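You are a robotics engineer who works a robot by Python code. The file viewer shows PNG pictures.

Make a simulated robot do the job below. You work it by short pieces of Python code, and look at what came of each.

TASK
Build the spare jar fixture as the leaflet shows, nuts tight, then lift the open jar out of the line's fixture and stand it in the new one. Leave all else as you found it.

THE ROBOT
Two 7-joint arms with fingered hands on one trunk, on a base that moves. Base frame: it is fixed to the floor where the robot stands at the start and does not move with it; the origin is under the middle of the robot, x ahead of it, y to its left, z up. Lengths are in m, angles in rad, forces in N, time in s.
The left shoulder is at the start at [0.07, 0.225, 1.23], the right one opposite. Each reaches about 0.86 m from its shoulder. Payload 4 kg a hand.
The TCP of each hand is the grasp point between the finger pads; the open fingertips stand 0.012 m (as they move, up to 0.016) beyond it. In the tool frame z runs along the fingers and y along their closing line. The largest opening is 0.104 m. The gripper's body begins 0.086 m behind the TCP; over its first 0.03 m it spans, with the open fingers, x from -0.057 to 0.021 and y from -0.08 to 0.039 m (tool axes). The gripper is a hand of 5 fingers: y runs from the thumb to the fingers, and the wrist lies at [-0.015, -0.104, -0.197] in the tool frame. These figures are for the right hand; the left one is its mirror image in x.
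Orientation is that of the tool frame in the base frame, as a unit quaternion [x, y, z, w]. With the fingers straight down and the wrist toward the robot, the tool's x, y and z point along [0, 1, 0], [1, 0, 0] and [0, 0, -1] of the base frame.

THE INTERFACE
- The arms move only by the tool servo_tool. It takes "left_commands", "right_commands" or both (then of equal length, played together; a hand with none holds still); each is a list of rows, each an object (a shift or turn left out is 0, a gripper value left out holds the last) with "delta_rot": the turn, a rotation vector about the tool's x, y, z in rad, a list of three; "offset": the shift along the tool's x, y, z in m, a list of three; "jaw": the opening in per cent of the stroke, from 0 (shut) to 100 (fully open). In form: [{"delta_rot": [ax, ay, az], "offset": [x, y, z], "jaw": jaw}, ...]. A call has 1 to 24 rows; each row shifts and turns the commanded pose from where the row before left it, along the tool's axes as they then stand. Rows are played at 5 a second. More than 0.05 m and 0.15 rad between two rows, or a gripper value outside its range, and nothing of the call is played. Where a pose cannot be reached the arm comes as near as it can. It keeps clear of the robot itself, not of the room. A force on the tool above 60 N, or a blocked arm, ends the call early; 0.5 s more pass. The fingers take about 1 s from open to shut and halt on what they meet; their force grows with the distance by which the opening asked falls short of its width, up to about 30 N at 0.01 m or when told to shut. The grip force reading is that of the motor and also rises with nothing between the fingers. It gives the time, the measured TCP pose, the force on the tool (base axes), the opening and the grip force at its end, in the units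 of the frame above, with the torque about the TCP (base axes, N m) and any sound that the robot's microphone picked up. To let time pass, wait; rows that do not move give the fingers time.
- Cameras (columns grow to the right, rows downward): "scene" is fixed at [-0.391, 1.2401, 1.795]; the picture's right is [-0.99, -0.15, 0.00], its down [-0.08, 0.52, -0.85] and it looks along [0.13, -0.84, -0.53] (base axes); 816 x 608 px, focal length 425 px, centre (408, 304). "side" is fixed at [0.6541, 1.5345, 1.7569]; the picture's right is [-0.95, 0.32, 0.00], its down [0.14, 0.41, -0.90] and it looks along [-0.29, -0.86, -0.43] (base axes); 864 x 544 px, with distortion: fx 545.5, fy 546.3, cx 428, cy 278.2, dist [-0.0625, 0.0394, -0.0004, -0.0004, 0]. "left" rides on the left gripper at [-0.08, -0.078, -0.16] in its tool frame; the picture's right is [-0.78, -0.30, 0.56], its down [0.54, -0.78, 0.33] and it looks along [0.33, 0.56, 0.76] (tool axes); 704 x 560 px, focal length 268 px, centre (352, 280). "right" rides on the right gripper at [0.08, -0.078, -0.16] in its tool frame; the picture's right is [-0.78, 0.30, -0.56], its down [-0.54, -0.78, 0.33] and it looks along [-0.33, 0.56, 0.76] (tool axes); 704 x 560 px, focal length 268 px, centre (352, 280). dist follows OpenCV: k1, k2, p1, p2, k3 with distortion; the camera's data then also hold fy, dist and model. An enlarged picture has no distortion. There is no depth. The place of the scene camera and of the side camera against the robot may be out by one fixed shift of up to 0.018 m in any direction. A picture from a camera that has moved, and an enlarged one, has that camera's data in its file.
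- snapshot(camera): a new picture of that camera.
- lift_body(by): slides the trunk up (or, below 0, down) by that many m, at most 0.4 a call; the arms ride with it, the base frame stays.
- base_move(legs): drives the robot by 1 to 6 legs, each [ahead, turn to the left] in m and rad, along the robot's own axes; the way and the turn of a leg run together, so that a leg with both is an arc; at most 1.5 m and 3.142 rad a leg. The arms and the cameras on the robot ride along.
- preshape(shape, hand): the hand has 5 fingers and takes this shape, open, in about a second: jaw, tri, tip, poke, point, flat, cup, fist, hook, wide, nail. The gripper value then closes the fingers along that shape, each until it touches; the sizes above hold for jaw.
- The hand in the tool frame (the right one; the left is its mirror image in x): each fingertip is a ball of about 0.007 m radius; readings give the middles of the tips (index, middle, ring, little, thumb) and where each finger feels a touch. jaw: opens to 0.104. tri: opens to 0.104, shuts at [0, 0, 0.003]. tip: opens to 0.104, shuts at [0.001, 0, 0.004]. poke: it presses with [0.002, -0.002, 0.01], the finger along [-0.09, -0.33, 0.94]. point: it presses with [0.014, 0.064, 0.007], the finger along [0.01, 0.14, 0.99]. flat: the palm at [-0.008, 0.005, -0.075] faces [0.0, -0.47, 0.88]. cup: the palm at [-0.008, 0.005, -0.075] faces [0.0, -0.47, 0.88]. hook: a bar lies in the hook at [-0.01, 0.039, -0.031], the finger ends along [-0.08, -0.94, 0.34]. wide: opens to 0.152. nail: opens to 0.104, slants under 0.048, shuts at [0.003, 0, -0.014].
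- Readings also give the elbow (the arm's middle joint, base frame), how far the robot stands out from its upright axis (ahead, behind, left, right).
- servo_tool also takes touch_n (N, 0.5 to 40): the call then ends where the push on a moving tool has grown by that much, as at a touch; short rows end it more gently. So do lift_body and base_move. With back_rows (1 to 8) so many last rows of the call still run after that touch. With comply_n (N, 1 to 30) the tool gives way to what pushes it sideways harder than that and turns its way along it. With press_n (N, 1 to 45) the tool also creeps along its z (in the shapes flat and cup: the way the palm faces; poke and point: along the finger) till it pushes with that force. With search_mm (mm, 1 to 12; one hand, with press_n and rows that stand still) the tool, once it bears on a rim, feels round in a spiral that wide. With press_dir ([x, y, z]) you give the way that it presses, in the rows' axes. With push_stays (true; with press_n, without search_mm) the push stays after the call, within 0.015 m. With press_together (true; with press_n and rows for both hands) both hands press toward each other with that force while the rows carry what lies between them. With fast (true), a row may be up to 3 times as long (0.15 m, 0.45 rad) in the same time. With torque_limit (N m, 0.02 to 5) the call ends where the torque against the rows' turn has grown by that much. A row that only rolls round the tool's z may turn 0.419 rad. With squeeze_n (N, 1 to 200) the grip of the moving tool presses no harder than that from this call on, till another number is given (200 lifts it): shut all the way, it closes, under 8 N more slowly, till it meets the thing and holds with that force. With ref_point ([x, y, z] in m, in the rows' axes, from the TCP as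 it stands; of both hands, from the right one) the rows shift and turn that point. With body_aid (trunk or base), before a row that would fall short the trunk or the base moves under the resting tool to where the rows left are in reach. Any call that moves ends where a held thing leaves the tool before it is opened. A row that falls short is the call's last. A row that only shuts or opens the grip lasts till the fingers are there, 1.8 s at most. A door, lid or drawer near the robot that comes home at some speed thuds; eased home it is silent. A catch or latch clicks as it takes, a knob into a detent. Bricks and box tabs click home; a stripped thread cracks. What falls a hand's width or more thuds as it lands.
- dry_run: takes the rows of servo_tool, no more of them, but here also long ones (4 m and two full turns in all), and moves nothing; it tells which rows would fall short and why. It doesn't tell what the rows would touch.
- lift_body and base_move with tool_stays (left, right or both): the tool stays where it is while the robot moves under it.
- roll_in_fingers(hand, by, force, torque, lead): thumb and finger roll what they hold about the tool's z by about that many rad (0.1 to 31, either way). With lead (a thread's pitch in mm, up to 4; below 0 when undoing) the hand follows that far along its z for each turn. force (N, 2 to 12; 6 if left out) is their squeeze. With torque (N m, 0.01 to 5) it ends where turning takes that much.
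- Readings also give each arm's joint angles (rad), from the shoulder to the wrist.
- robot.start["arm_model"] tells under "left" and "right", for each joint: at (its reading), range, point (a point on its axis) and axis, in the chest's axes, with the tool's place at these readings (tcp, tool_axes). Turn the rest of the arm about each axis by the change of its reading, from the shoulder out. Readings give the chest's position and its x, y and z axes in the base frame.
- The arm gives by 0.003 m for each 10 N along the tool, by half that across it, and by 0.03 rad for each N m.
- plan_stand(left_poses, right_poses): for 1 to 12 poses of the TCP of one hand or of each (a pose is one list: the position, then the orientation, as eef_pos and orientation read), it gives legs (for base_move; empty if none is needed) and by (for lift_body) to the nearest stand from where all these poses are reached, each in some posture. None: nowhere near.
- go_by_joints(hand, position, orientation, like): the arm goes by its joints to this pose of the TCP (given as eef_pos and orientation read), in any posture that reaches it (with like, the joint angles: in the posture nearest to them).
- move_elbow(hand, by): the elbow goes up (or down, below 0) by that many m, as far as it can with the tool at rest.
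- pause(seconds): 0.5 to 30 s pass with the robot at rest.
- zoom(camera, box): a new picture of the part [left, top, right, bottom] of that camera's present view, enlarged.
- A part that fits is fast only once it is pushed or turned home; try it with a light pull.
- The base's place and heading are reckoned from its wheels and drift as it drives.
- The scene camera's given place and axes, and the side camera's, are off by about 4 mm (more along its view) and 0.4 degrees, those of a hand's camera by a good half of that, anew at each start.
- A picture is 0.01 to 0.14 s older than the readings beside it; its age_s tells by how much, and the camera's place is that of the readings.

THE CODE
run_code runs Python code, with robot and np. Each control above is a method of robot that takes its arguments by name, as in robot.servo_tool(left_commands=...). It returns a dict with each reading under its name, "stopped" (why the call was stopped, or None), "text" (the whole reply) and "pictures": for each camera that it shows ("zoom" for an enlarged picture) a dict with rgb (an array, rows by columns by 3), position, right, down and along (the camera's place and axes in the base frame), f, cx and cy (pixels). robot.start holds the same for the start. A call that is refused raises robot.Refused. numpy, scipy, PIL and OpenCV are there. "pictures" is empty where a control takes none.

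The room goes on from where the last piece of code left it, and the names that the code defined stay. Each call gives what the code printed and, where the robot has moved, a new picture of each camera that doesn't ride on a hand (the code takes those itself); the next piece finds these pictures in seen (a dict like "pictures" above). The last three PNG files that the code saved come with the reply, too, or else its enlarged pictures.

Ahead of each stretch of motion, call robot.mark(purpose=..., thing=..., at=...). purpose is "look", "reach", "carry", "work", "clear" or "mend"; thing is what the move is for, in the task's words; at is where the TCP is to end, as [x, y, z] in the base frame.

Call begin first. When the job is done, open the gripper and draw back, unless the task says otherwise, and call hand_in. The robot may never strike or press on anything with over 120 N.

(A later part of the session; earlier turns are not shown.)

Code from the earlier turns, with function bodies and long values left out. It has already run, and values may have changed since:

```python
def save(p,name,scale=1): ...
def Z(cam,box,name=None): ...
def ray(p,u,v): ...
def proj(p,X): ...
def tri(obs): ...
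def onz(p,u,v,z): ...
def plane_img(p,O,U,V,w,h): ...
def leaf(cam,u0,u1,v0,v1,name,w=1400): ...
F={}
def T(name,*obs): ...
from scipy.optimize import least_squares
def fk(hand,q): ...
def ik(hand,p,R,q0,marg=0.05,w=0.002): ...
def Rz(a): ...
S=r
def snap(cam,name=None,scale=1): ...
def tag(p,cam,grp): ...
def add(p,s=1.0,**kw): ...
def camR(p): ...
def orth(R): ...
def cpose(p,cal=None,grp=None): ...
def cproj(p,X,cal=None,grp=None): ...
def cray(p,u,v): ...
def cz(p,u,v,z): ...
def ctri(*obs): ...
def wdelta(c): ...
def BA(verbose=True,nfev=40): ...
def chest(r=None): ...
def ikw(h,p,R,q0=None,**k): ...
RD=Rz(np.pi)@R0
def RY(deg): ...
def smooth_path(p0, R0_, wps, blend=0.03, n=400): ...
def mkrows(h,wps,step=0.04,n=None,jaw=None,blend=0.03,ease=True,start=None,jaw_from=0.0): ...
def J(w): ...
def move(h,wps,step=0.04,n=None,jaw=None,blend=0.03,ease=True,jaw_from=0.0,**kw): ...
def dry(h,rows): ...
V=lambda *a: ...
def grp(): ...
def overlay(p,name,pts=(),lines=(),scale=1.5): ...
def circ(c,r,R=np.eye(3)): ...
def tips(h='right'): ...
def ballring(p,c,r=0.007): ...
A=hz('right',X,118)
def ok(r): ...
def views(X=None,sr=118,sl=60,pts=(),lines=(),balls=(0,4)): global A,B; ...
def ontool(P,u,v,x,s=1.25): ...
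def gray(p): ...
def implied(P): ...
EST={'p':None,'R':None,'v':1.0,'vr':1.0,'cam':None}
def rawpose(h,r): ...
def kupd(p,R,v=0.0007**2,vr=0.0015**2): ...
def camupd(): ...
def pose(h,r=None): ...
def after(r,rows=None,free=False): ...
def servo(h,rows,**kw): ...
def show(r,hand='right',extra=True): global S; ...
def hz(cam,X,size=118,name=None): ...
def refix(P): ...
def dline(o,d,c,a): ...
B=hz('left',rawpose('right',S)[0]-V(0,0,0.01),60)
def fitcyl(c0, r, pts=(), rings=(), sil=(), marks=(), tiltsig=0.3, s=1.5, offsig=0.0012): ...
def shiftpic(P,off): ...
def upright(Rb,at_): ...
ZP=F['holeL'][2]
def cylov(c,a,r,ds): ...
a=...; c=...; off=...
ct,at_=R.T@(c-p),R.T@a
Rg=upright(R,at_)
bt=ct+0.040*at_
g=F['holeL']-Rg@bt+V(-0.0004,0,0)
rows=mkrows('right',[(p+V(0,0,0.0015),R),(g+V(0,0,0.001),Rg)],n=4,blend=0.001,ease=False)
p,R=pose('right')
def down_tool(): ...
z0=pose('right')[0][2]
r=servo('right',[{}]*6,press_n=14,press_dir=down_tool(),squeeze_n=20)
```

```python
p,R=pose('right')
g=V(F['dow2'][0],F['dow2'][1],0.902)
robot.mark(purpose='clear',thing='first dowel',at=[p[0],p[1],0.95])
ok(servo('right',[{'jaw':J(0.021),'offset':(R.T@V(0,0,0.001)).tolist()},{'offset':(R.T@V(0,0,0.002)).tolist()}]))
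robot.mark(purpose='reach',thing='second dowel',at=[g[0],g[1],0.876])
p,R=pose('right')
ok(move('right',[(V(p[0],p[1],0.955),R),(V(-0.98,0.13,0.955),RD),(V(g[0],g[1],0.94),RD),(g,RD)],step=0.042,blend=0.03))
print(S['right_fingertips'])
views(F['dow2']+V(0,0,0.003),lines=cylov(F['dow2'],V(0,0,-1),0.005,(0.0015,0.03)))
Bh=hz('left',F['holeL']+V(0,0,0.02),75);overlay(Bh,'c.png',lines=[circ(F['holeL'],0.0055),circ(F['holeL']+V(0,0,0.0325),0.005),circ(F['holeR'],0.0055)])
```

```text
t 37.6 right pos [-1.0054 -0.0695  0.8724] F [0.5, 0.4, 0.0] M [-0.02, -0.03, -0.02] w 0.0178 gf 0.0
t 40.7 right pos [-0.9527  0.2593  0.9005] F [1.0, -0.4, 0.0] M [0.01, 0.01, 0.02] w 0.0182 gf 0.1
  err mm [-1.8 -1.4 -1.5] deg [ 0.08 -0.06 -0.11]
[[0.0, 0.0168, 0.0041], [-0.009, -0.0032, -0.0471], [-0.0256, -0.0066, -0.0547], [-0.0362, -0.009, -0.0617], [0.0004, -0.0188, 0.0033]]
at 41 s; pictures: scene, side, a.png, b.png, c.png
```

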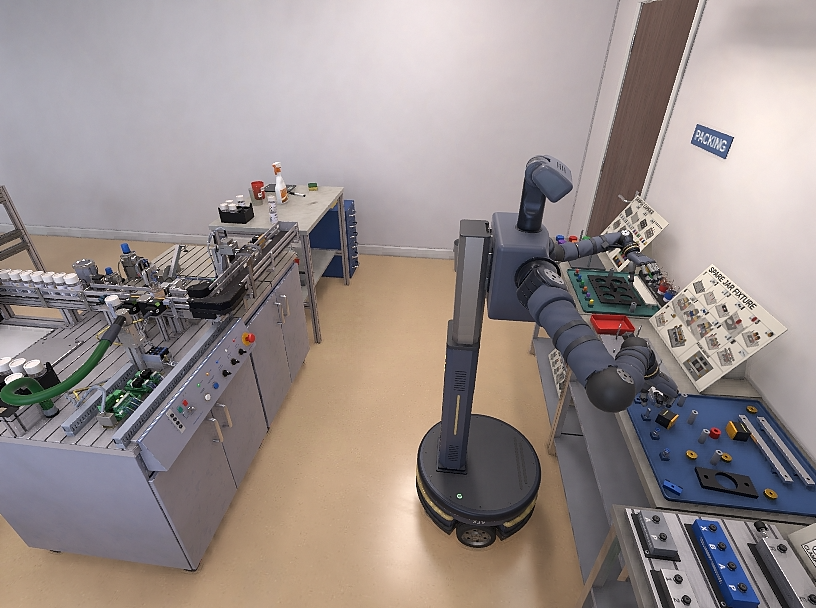

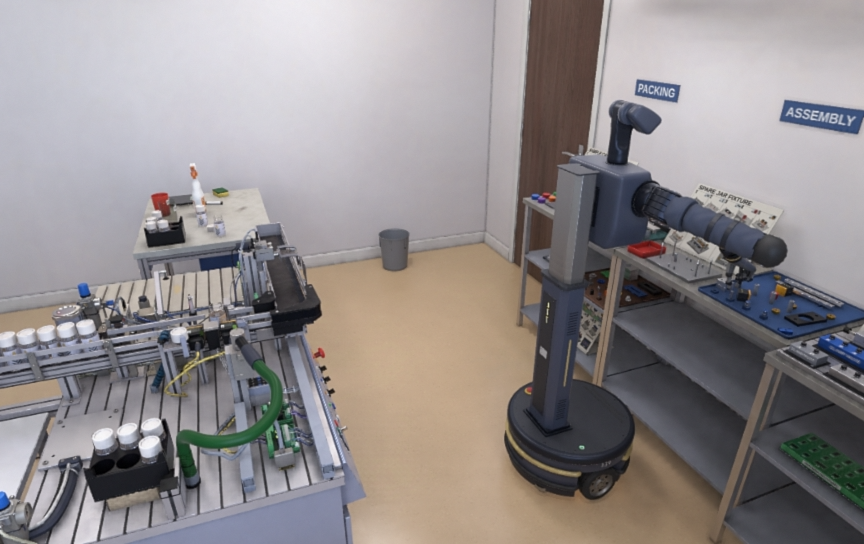

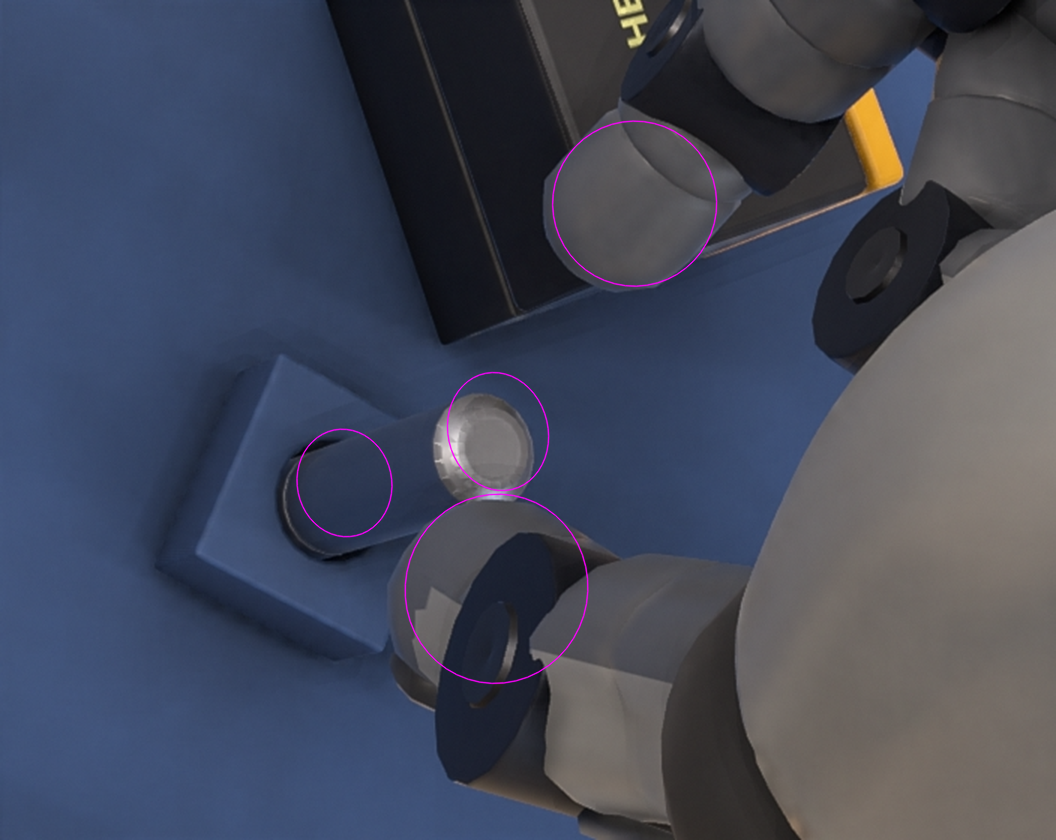

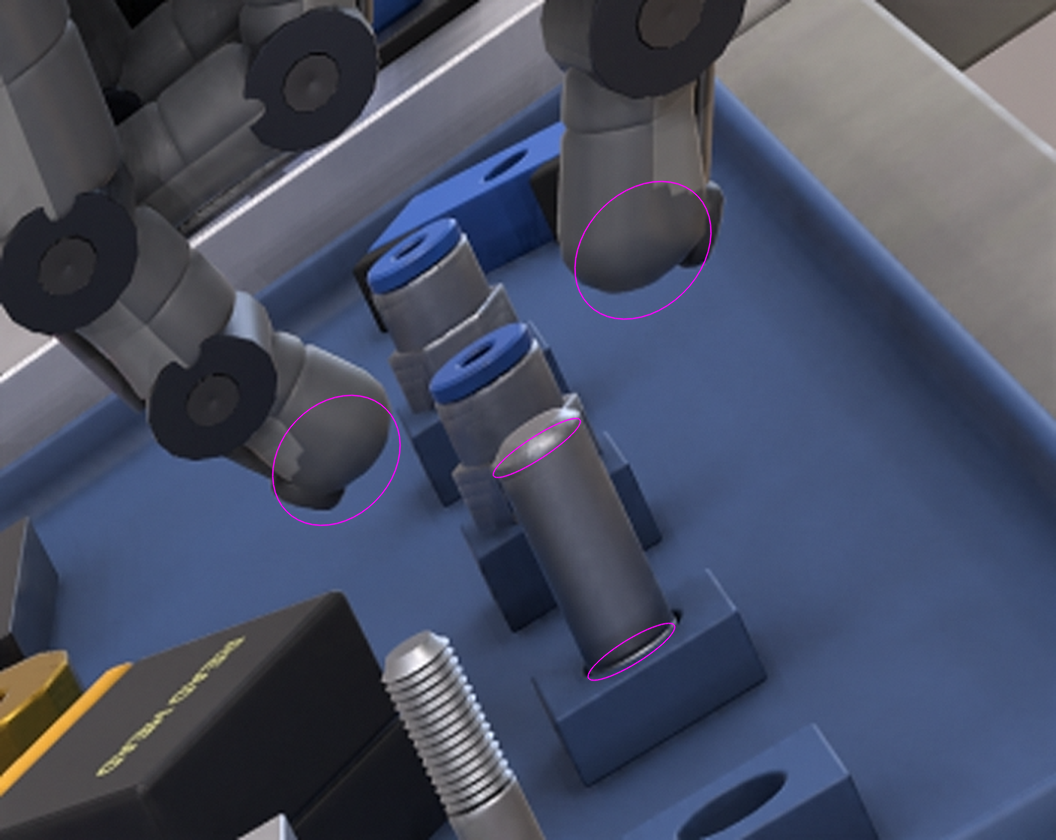

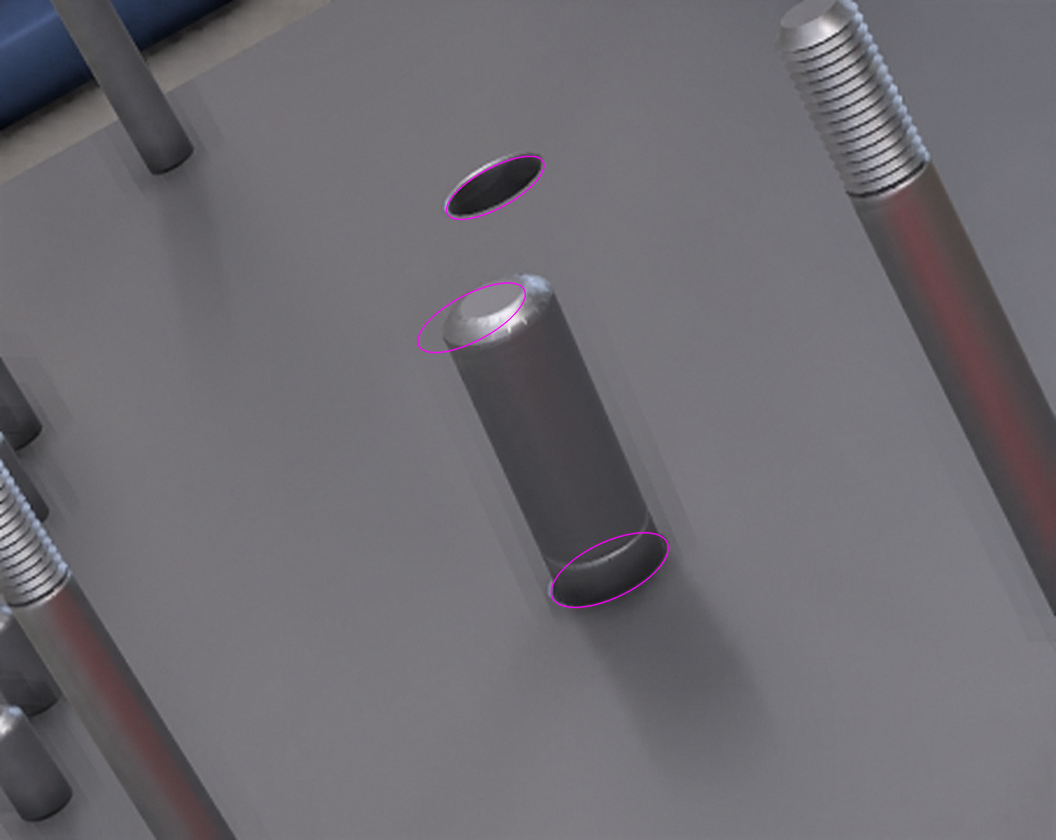

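```python
def rel(X0,obsR,obsL=None,ballshift=None,s=1.5,xs=(0.004,0.004,0.001),apply=True,balls=(0,4)):
    tp=tips()[list(balls)].mean(0)
    def f(x):
        X=x[:3];off=x[3:];res=[]
        o,d=cray(A,obsR[0]/s,obsR[1]/s);res+=list(np.cross(X-o-off,d)/0.00015)
        if obsL is not None:
            o,d=cray(B,obsL[0]/s,obsL[1]/s);res+=list(np.cross(X-o,d)/0.0003)
        if ballshift is not None:
            uv=cproj(B,tp)+np.array(ballshift)/s;o,d=cray(B,*uv);res+=list(np.cross(tp+off-o,d)/0.0005)
        return np.r_[res,(X-X0)/np.array(xs),off/0.0015]
    o=least_squares(f,np.r_[X0,0,0,0],x_scale=1e-3);X,off=o.x[:3],o.x[3:]
    print('X',X,'dX mm',((X-X0)*1000).round(1),'off mm',(off*1000).round(1),'X in tool',pose('right')[1].T@(X-pose('right')[0]-off))
    if apply: EST['p']=EST['p']+off
    return X
X=rel(F['dow2'],(492,447),(531,430),(-13,-21))
g=X-RD@V(0.0008,-0.0015,-0.008)
ok(move('right',[(g,RD)],step=0.012))
r=servo('right',[{'jaw':0}],squeeze_n=5);print(r['right_fingertips'])
views(X-V(0,0,0.012),lines=cylov(X,V(0,0,-1),0.005,(0.0015,0.03)))
```

```text
X [-0.9505  0.262   0.8852] dX mm [0.5 1.2 0.3] off mm [-0.6  0.7  2.8] X in tool [-0.0019 -0.0028  0.018 ]
t 42.0 right pos [-0.9502  0.2614  0.8752] F [-0.1, 0.0, 0.2] M [0.02, -0.01, -0.02] w 0.0182 gf 0.0
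  err mm [ 1.8 -1.4 -2. ] deg [ 0.11 -0.09 -0.1 ]
t 43.3 right pos [-0.9501  0.2613  0.8752] F [-0.35, -0.06, 0.32] M [0.0, 0.04, -0.01] w 0.0042 gf 4.9
  | right_touch: [[-0.0003, 0.0039, 0.0048], -, -, -, [-0.0012, -0.0044, 0.0039]]
[[0.001, 0.009, 0.0051], [-0.008, -0.003, -0.0532], [-0.0247, -0.0073, -0.06], [-0.0354, -0.0086, -0.066], [0.0, -0.0112, 0.0036]]
at 43 s; pictures: scene, side, a.png, b.png
```

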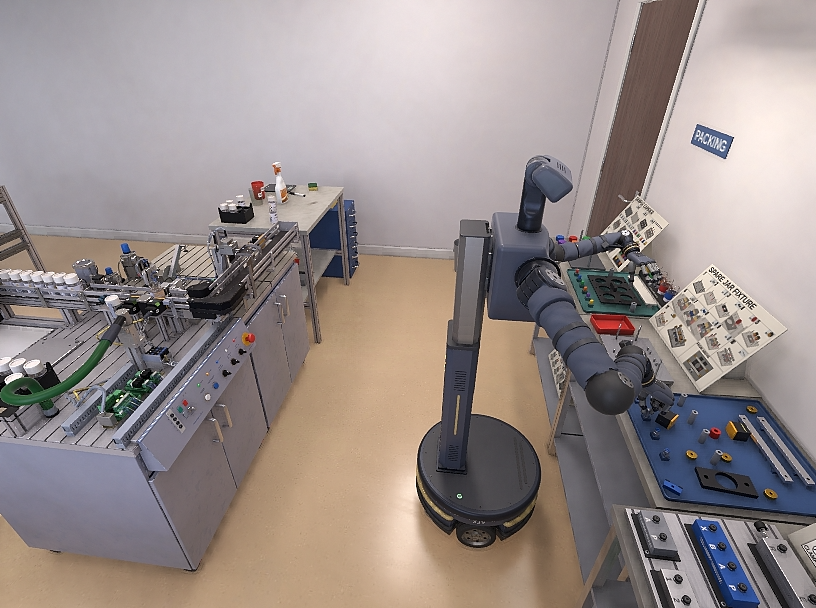

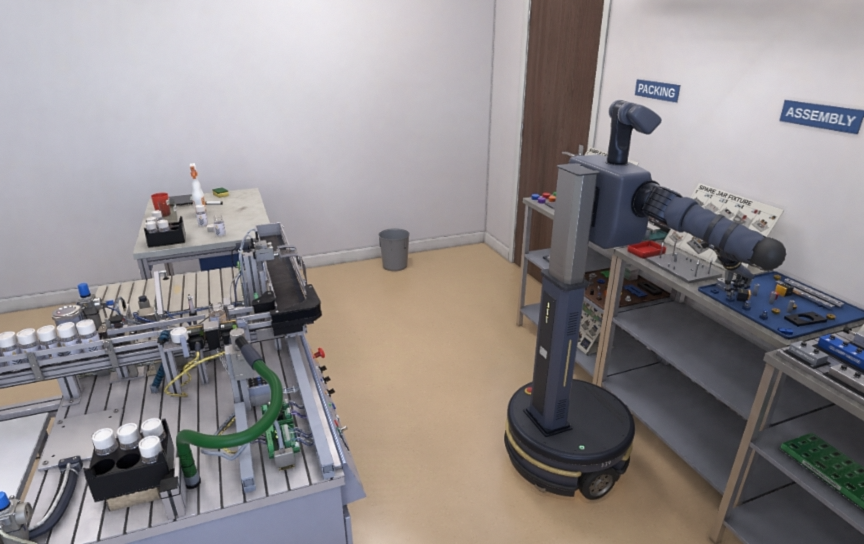

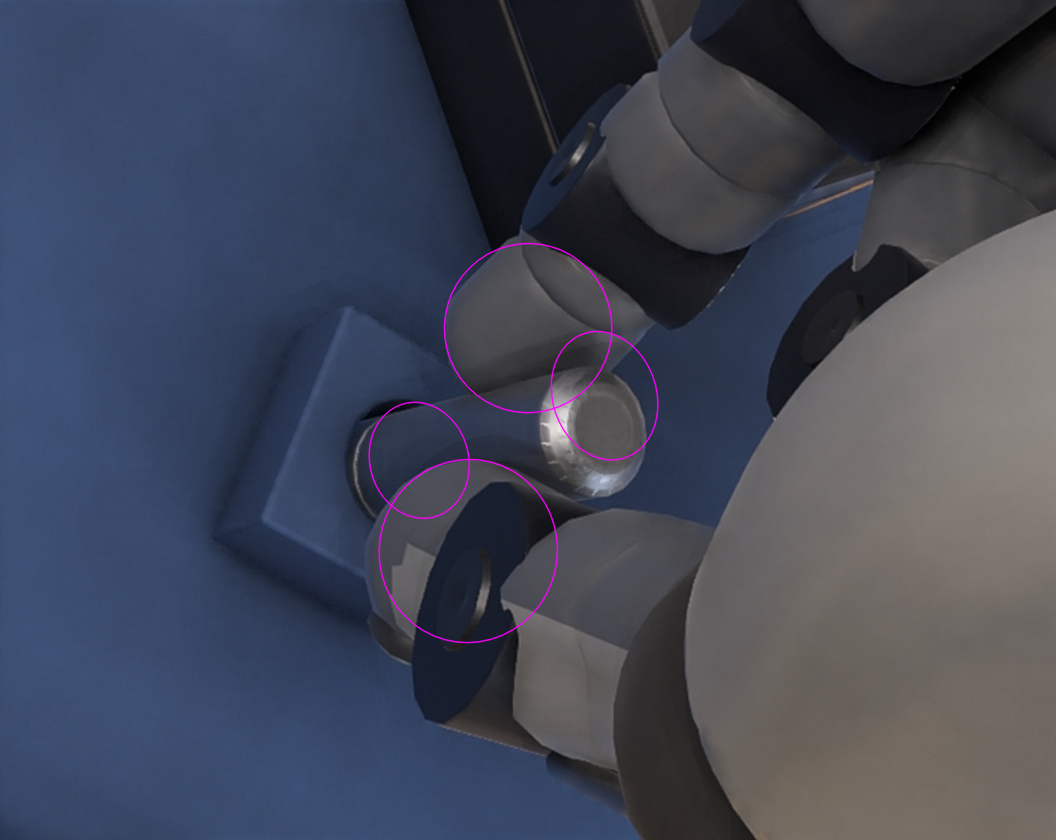

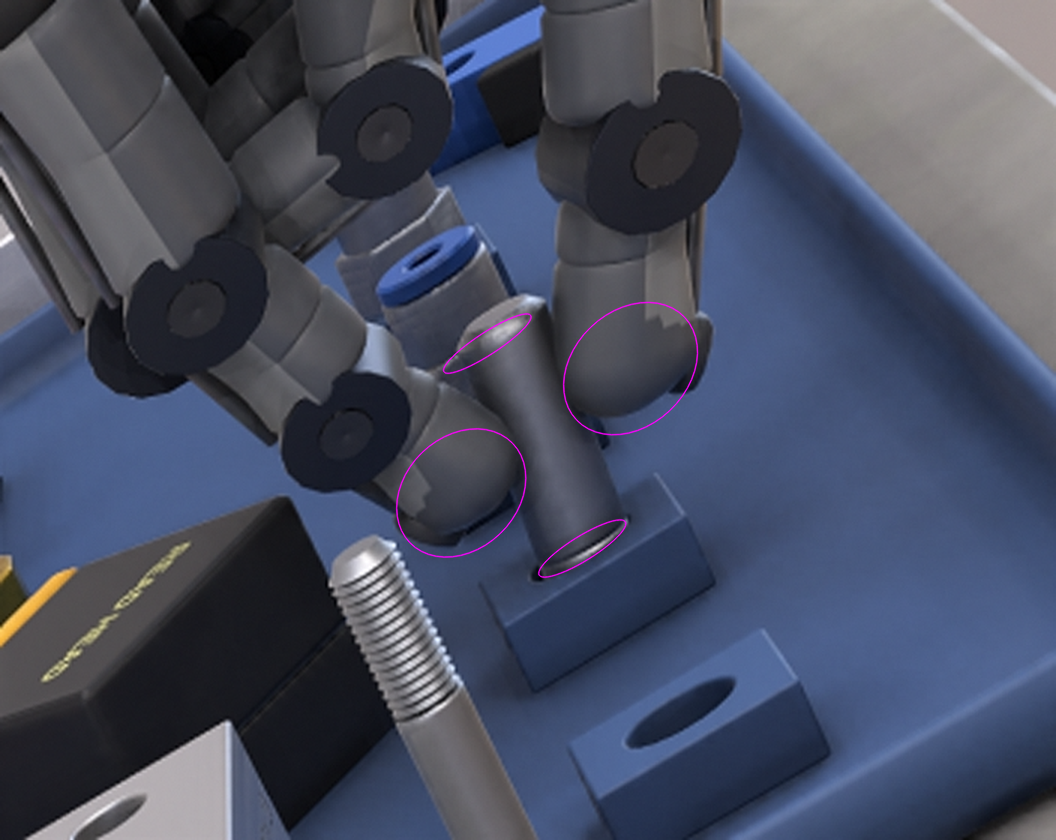

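```python
def hand_model(shape,w,ft=None):
    # list of (point, radius) samples in the tool frame; w = half gap of tip centres
    segs=[]
    def chain(pts,r):
        for a,b in zip(pts[:-1],pts[1:]):
            for t in np.linspace(0,1,6): segs.append((np.array(a)*(1-t)+np.array(b)*t,r))
    def finger(x,xm,y):
        chain([(x,y,0.004),(x+0.1*(xm-x),y+0.0075,-0.008),(x+0.5*(xm-x),0.0185+0.75*y-0.002,-0.031),(xm,0.031,-0.078)],0.008)
    finger(0.001 if shape=='tip' else (0.008 if shape=='tri' else 0.006),0.009,w)
    if shape=='tip': chain([(-0.008,-0.004,-0.052),(-0.009,0.001,-0.034),(-0.009,0.031,-0.030),(-0.010,0.033,-0.078)],0.008)
    else: finger(-0.0085 if shape=='tri' else -0.011,-0.010,w)
    if shape in('tip','tri'):
        chain([(-0.025,-0.007,-0.058),(-0.026,-0.002,-0.041),(-0.027,0.025,-0.034),(-0.028,0.03,-0.078)],0.008)
        chain([(-0.036,-0.008,-0.065),(-0.038,-0.009,-0.051),(-0.042,0.012,-0.044),(-0.045,0.024,-0.077)],0.008)
    else:
        finger(-0.028,-0.028,w);chain([(-0.043,w,-0.014),(-0.044,w+0.007,-0.025),(-0.045,0.012+0.7*w,-0.045),(-0.045,0.024,-0.077)],0.008)
    chain([(0,-w,0.003),(0,-w-0.009,-0.0175)],0.0085);chain([(0,-w-0.009,-0.0175),(0,-0.026-0.55*w,-0.049)],0.0095);chain([(0,-0.026-0.55*w,-0.055),(0,-0.035,-0.09)],0.015)
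    return np.array([s[0] for s in segs]),np.array([s[1] for s in segs])
OB={}
def obc(n,xy,r,top): OB[n]=('c',np.array(xy[:2]),r,top)
def obb(n,xy,yaw,hx,hy,top,bot=0.0): OB[n]=('b',np.array(xy[:2]),yaw,hx,hy,top,bot)
def clear(p,R,shape,w,skip=(),extra=None,top=3,pr=True):
    P,rr=hand_model(shape,w)
    if extra is not None: P=np.vstack([P,extra[0]]);rr=np.r_[rr,extra[1]]
    W=P@R.T+p;out=[]
    for n,o in OB.items():
        if n in skip: continue
        if o[0]=='c':
            dh=np.linalg.norm(W[:,:2]-o[1],axis=1)-o[2];dz=W[:,2]-o[3]
        else:
            Q=(W[:,:2]-o[1])@Rz(o[2])[:2,:2];dx=np.abs(Q[:,0])-o[3];dy=np.abs(Q[:,1])-o[4]
            dh=np.where((dx>0)|(dy>0),np.hypot(np.maximum(dx,0),np.maximum(dy,0)),np.maximum(dx,dy));dz=np.maximum(W[:,2]-o[5],o[6]-W[:,2])
        d=np.where((dh>0)|(dz>0),np.hypot(np.maximum(dh,0),np.maximum(dz,0)),np.maximum(dh,dz))-rr
        i=d.argmin();out.append((round(d[i]*1000,1),n,P[i].round(3).tolist()))
    out.sort()
    if pr: print(out[:top])
    return out
for n in('studFL','studFR','studBL','studBR'): obc(n,F[n],0.0036,F[n][2])
for n in('pinC1','pinC2','pinH1','pinH2','pinH3','pinH4'): obc(n,F[n],0.0035,F[n][2])
obc('dowL',F['holeL'],0.005,ZP+0.034)
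ct=V(-0.0005,-0.0025,-0.0075);at_=V(0,0.04,1);at_/=np.linalg.norm(at_)
Rg=upright(RD,at_);bt=ct+0.04*at_
g=F['holeR']+V(0,0,0.004)-Rg@bt
clear(g-V(0,0,0.011),Rg,'tip',0.011)
p,R=pose('right')
robot.mark(purpose='carry',thing='second dowel',at=(g-V(0,0,0.01)).tolist())
ok(move('right',[(V(p[0],p[1],0.92),RD),(V(-0.97,0.17,0.975),RD),(V(g[0],g[1],0.975),Rg),(g,Rg)],step=0.04,blend=0.03))
p,R=pose('right')
views(p+R@(ct+0.025*at_),lines=cylov(p+R@ct,R@at_,0.005,(0.0015,0.03))+[circ(F['holeR'],0.0055)],balls=[],sl=65)
```

```text
[(np.float64(8.6), 'studBR', [-0.043, 0.014, -0.051]), (np.float64(22.6), 'studFR', [-0.038, -0.009, -0.051]), (np.float64(31.0), 'pinH4', [0.002, 0.018, -0.008])]
t 46.2 right pos [-1.0067  0.0189  0.8972] F [0.8, -0.3, -0.9] M [0.03, 0.01, -0.02] w 0.0042 gf 4.6
  | right_touch: [[-0.0003, 0.0042, 0.0051], -, -, -, [-0.0017, -0.0044, 0.0034]]
  err mm [0.5 0.9 4.1] deg [-0.12  0.    0.09]
at 46 s; pictures: scene, side, a.png, b.png
```

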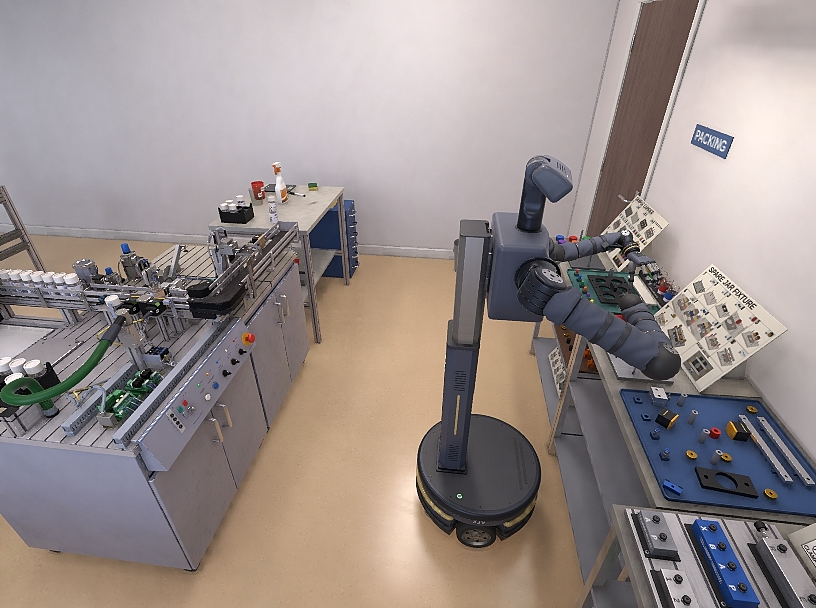

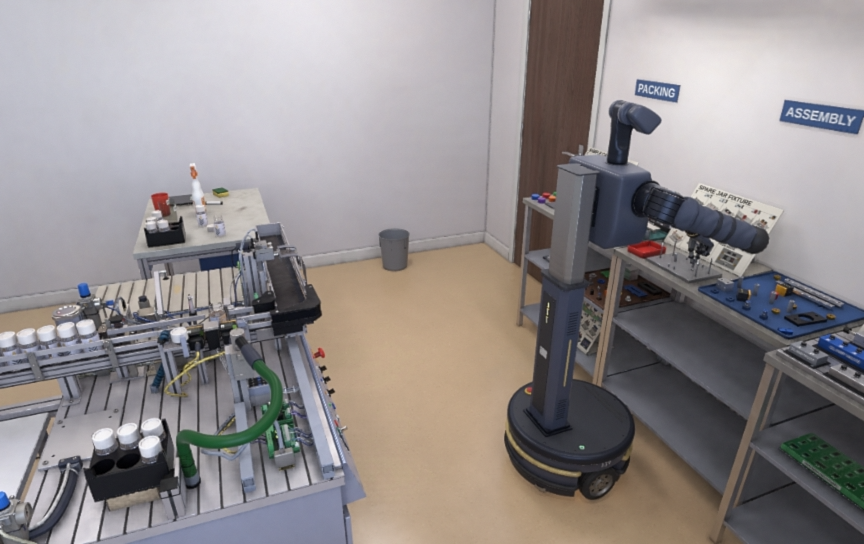

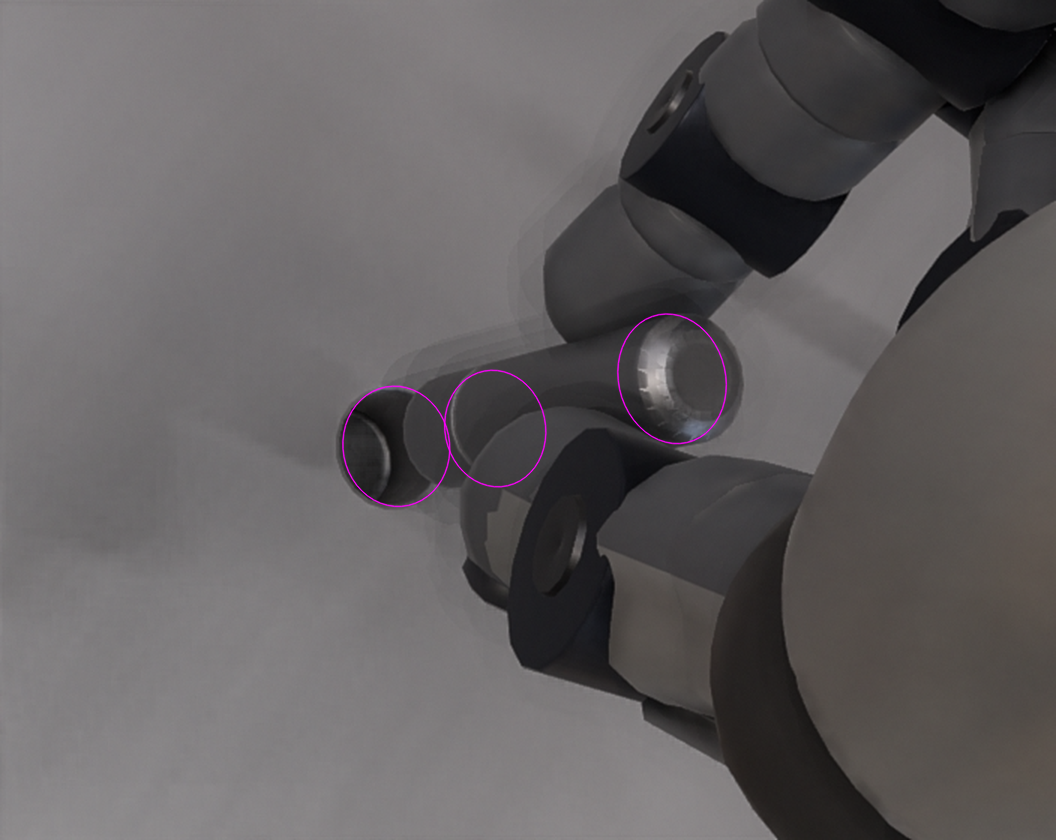

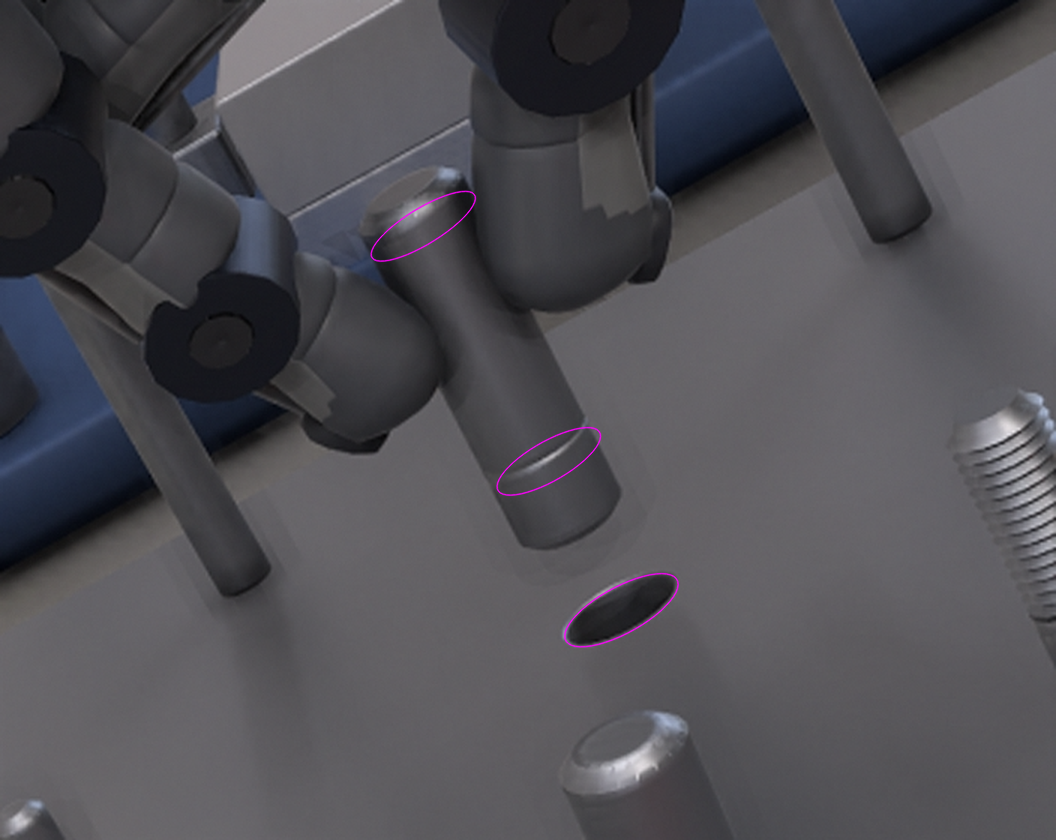

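```python
c,a,off=fitcyl(pose('right')[0]+V(0,0,0.009),0.005,pts=[(A,701,378,0),(B,408,191,0)],
 rings=[(A,452,420,(0.03,),0.005),(A,463,383,(0.03,),0.005),(A,465,457,(0.03,),0.005),(B,545,459,(0.03,),0.005),(B,512,475,(0.03,),0.005),(B,578,432,(0.03,),0.005)],
 sil=[(B,364,235),(B,487,476),(B,519,541),(B,585,416),(B,620,487),(B,535,318),(A,650,320),(A,540,350),(A,440,376),(A,690,444)],marks=[(A,391,448,F['holeR'])])
def setoff(off):
    EST['p']=EST['p']+off;EST['v']=0.0002**2
setoff(off)
p,R=pose('right');ct,at_=R.T@(c-p),R.T@a;print('in tool',ct,at_,'bottom-hole',c+0.04*a-F['holeR'])
```

```text
top [-1.0043  0.0199  0.9071] axis [-0.018  -0.0269 -0.9995] tilt deg 1.86 off [-0.0005  0.0005 -0.0004] dd -0.0002 res mm [ 0.16 -0.01 -0.07 -0.07 -0.04 -0.09 -0.03 -0.13 -0.04 -0.05  0.02  0.01  0.02 -0.13  0.14 -0.15 -0.17 -0.08 -0.06 -0.07 -0.16  0.06 -0.03 -0.01
 -0.2 ]
in tool [-0.0005 -0.0033 -0.0102] [0.0247 0.0579 0.998 ] bottom-hole [-0.0001  0.0004  0.0103]
at 46 s; pictures: none, as the robot has not moved
```

```python
Rg=upright(R,at_);bt=ct+0.040*at_
g=F['holeR']-Rg@bt
robot.mark(purpose='carry',thing='second dowel',at=(g-V(0,0,0.006)).tolist())
r=move('right',[(g+V(0,0,0.003),Rg),(g-V(0,0,0.011),Rg)],step=0.004,blend=0.002,touch_n=4,ease=False)
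p,R=pose('right');print('bottom',p+R@bt-F['holeR'])
views(F['holeR']+V(0,0,0.015),lines=[circ(F['holeR'],0.0055)],balls=[],sl=65)
```

```text
t 48.0 right pos [-1.0073  0.0187  0.8819] F [-0.9, 0.2, -2.3] M [-0.02, -0.01, 0.05] w 0.0028 gf 5.2
  | right_touch: [[-0.0004, 0.0038, 0.0045], -, -, -, [0.0004, -0.0046, 0.0029]]
  | stopped in row 7 (right hand): the force on the tool changed by as much as was asked; the commanded pose now lies on the row's line, as far along as the tool got
  err mm [0.3 0.4 6.6] deg [-0.26 -0.19 -0.09]
bottom [ 0.0004  0.0003 -0.0044]
at 48 s; pictures: scene, side, a.png, b.png
```

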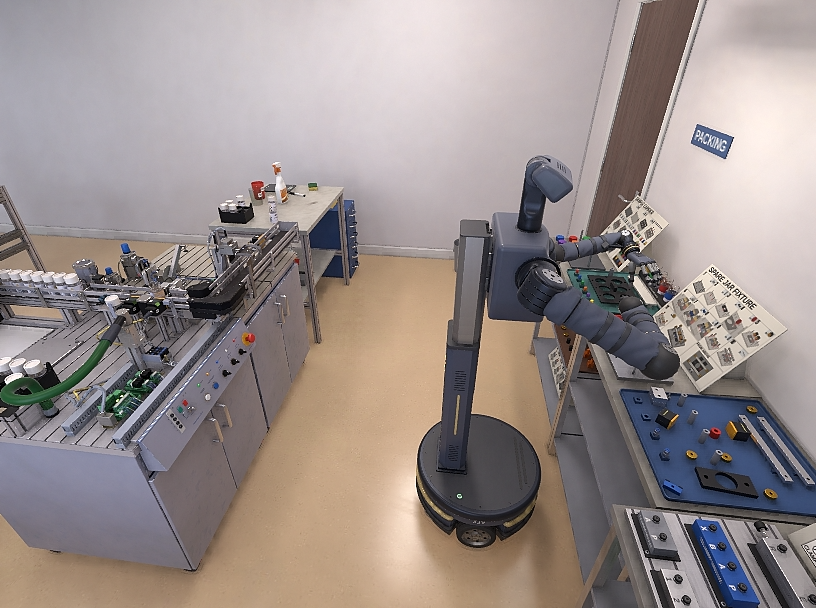

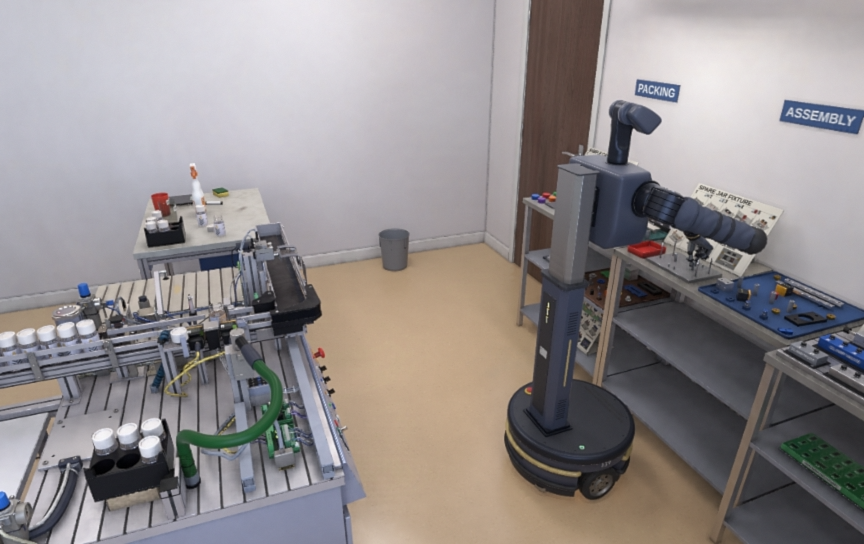

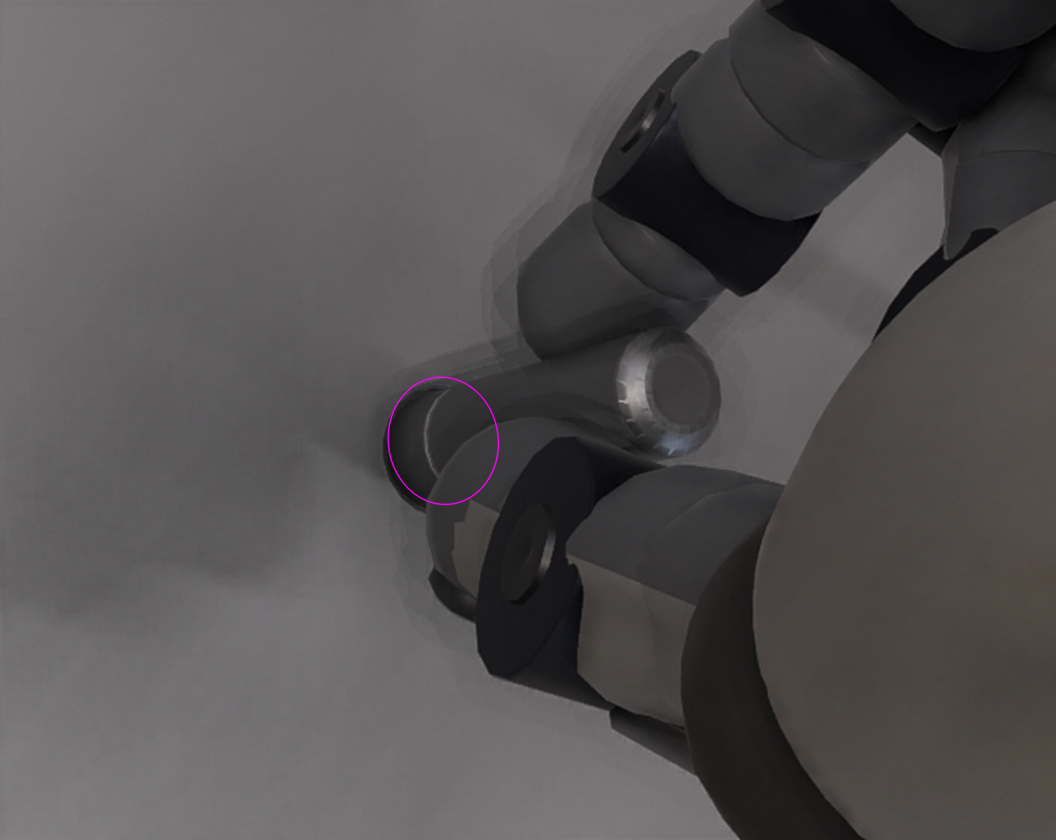

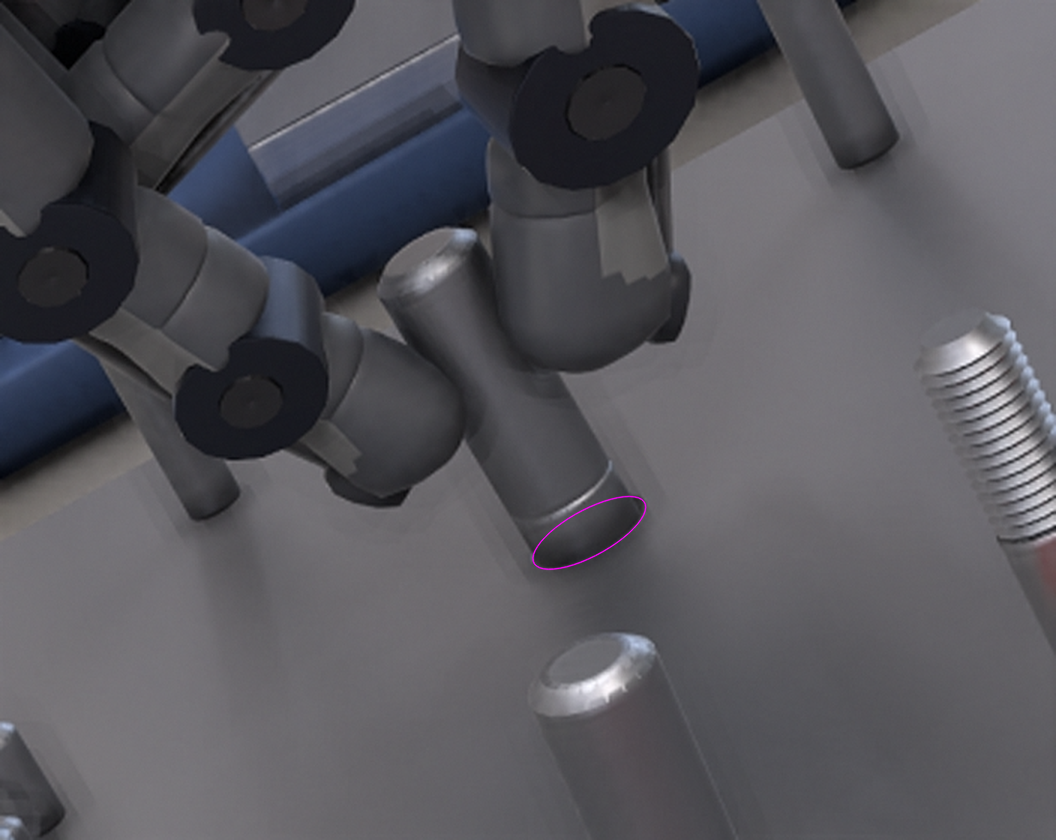

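```python
def preshape(s,h='right'):
    r=robot.preshape(shape=s,hand=h);after(r,[],True);show(r,h);print(r[h+'_fingertips']);return r
fd=V(-0.09,-0.33,0.94);fd/=np.linalg.norm(fd);Rpk=upright(RD,fd);pk=V(0.002,-0.002,0.010)
g=F['holeR']+V(0,0,0.035+0.016)-Rpk@pk
robot.mark(purpose='clear',thing='second dowel',at=g.tolist())
p,R=pose('right')
rows=[{'jaw':J(0.02)}]+mkrows('right',[(p+V(0,0,0.025),R),(g,Rpk)],step=0.025,blend=0.01)
dry('right',rows)
ok(servo('right',rows))
robot.mark(purpose='reach',thing='second dowel',at=(g-V(0,0,0.016)).tolist())
preshape('poke')
views(F['holeR']+V(0,0,0.038),lines=[circ(F['holeR'],0.0055),circ(F['holeR']+V(0,0,0.0335),0.005)],balls=[0],sl=75)
```

```text
every row is in reach
right fingertips at the last pose, as now bent (base frame): [[-1.013, 0.02, 0.918], [-0.981, 0.034, 0.971], [-0.977, 0.052, 0.975], [-0.974, 0.063, 0.978], [-0.993, 0.02, 0.913]]
t 51.3 right pos [-1.0029  0.0211  0.918 ] F [-0.3, 0.5, 0.3] M [0.0, 0.0, 0.01] w 0.0212 gf 0.0
t 52.9 right pos [-1.0027  0.021   0.9184] F [1.0, -0.6, -0.2] M [-0.03, -0.02, 0.02] w 0.0002 gf 0.1
[[0.0009, 0.0057, 0.005], [-0.009, -0.0021, -0.0422], [-0.0249, -0.0074, -0.052], [-0.038, -0.008, -0.0533], [0.0112, 0.0023, -0.0377]]
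at 53 s; pictures: scene, side, a.png, b.png
```

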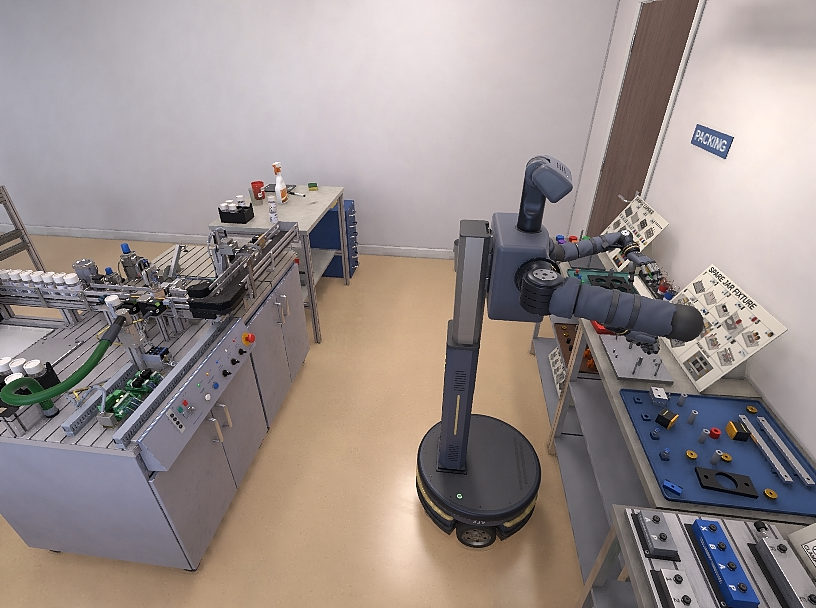

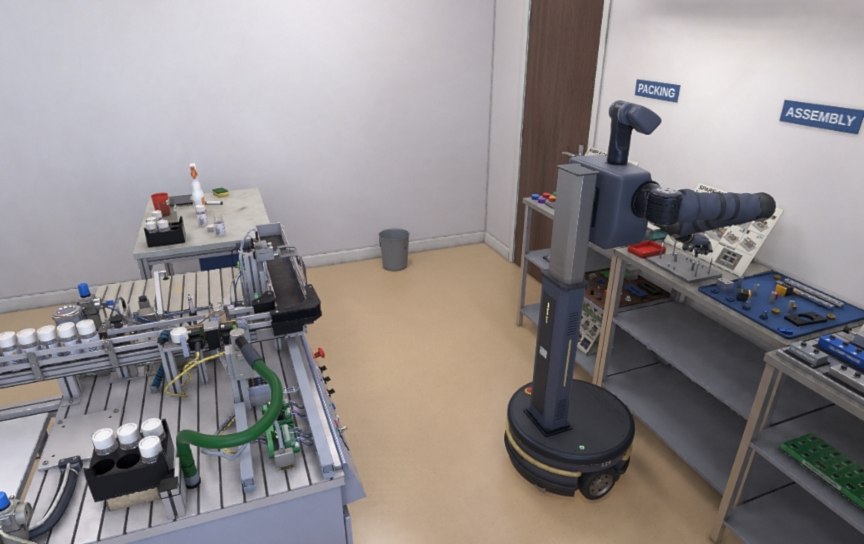

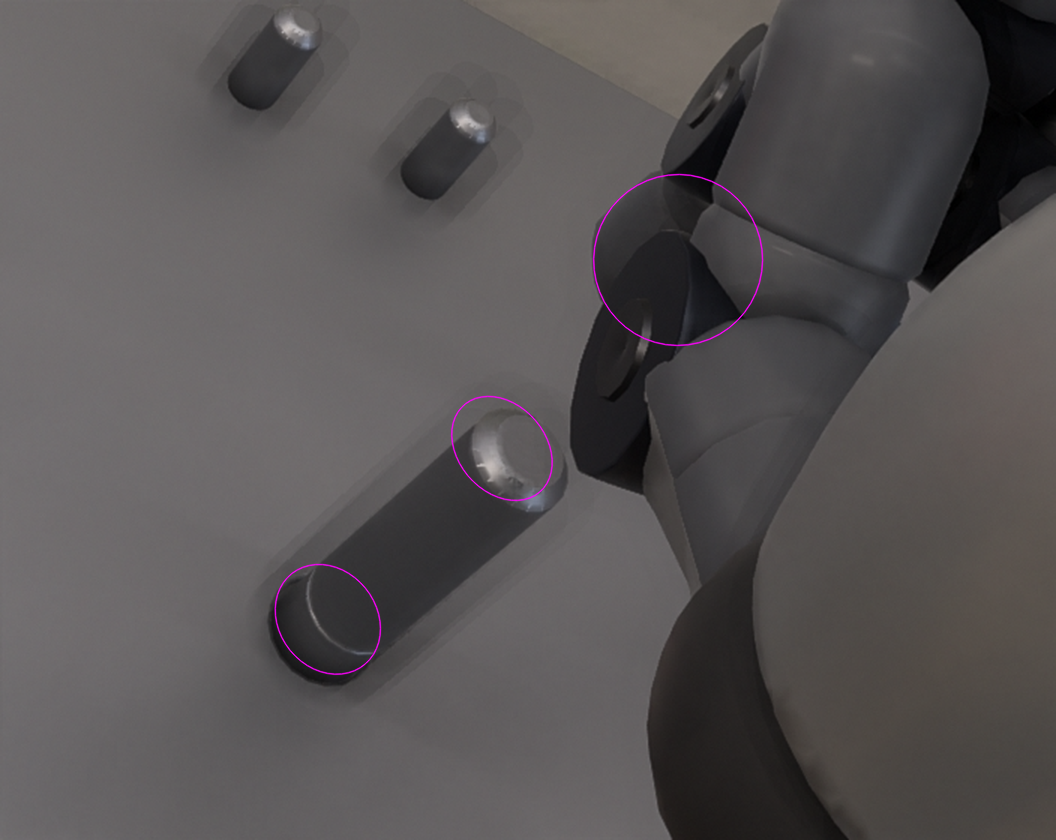

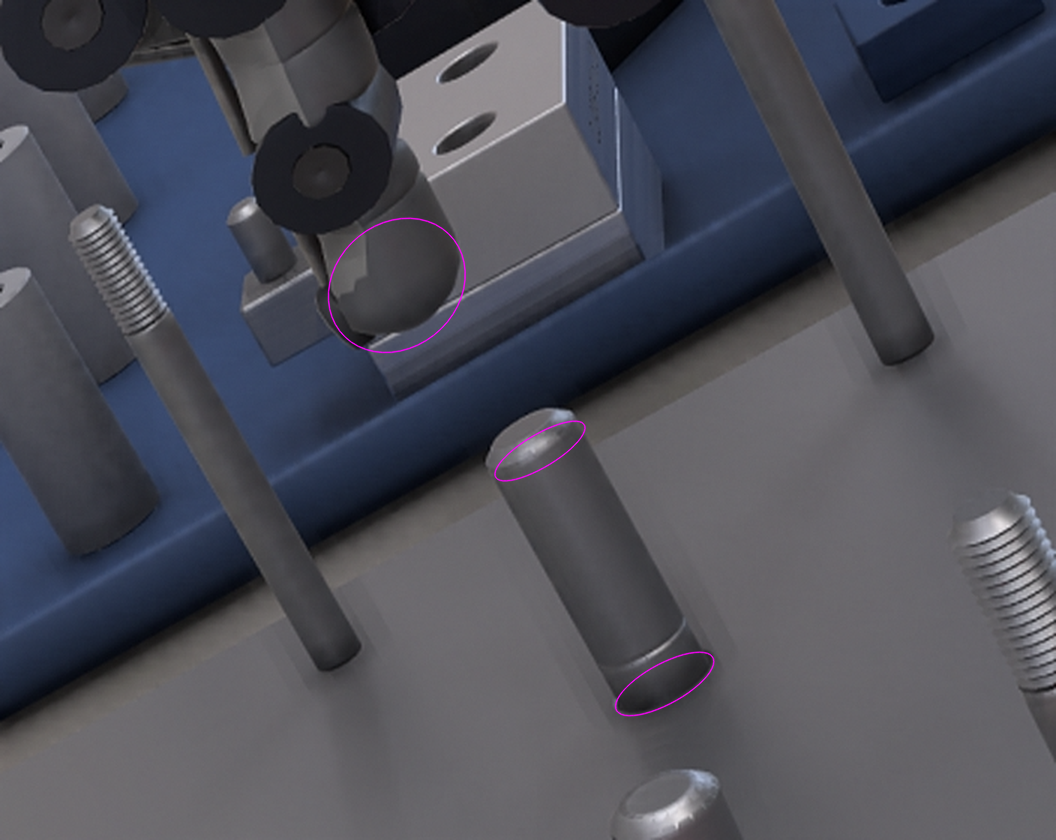

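```python
X=rel(F['holeR']+V(0,0,0.035),(526,448),(527,428),(-4,-8),balls=(0,));EST['v']=0.0002**2
ball=np.array(S['right_fingertips'][0])
g=X+V(0,0,0.007+0.002)-Rpk@ball
robot.mark(purpose='work',thing='second dowel',at=(g-V(0,0,0.007)).tolist())
ok(move('right',[(g,Rpk)],step=0.008))
z0=pose('right')[0][2]
r=servo('right',[{}]*8,press_n=25,press_dir=down_tool());print(r['right_ft_force'],r['right_fingertips'][0],z0-pose('right')[0][2])
views(F['holeR']+V(0,0,0.025),lines=[circ(F['holeR'],0.0055),circ(F['holeR']+V(0,0,0.0285),0.005)],balls=[0],sl=75)
```

```text
X [-1.0051  0.0208  0.8924] dX mm [-0.2  2.3  0.6] off mm [-0.1  0.6  0.9] X in tool [-0.0016 -0.0068  0.0261]
t 54.2 right pos [-0.9982  0.0215  0.9039] F [-0.2, 0.3, 0.1] M [0.0, 0.03, -0.01] w 0.0002 gf 0.0
  err mm [-0.1 -0.5 -0.2] deg [0.02 0.16 0.1 ]
t 56.2 right pos [-0.9995  0.019   0.891 ] F [0.45, -0.15, 15.46] M [-0.01, 0.2, 0.0] w 0.0002 gf 0.1
  | right_touch: [[-0.0015, 0.0034, 0.0097], -, -, -, -]
  | heard: snap
[-0.1, -0.5, 24.5] [0.0022, 0.0014, 0.0035] 0.012977181565800522
at 56 s; pictures: scene, side, a.png, b.png
```

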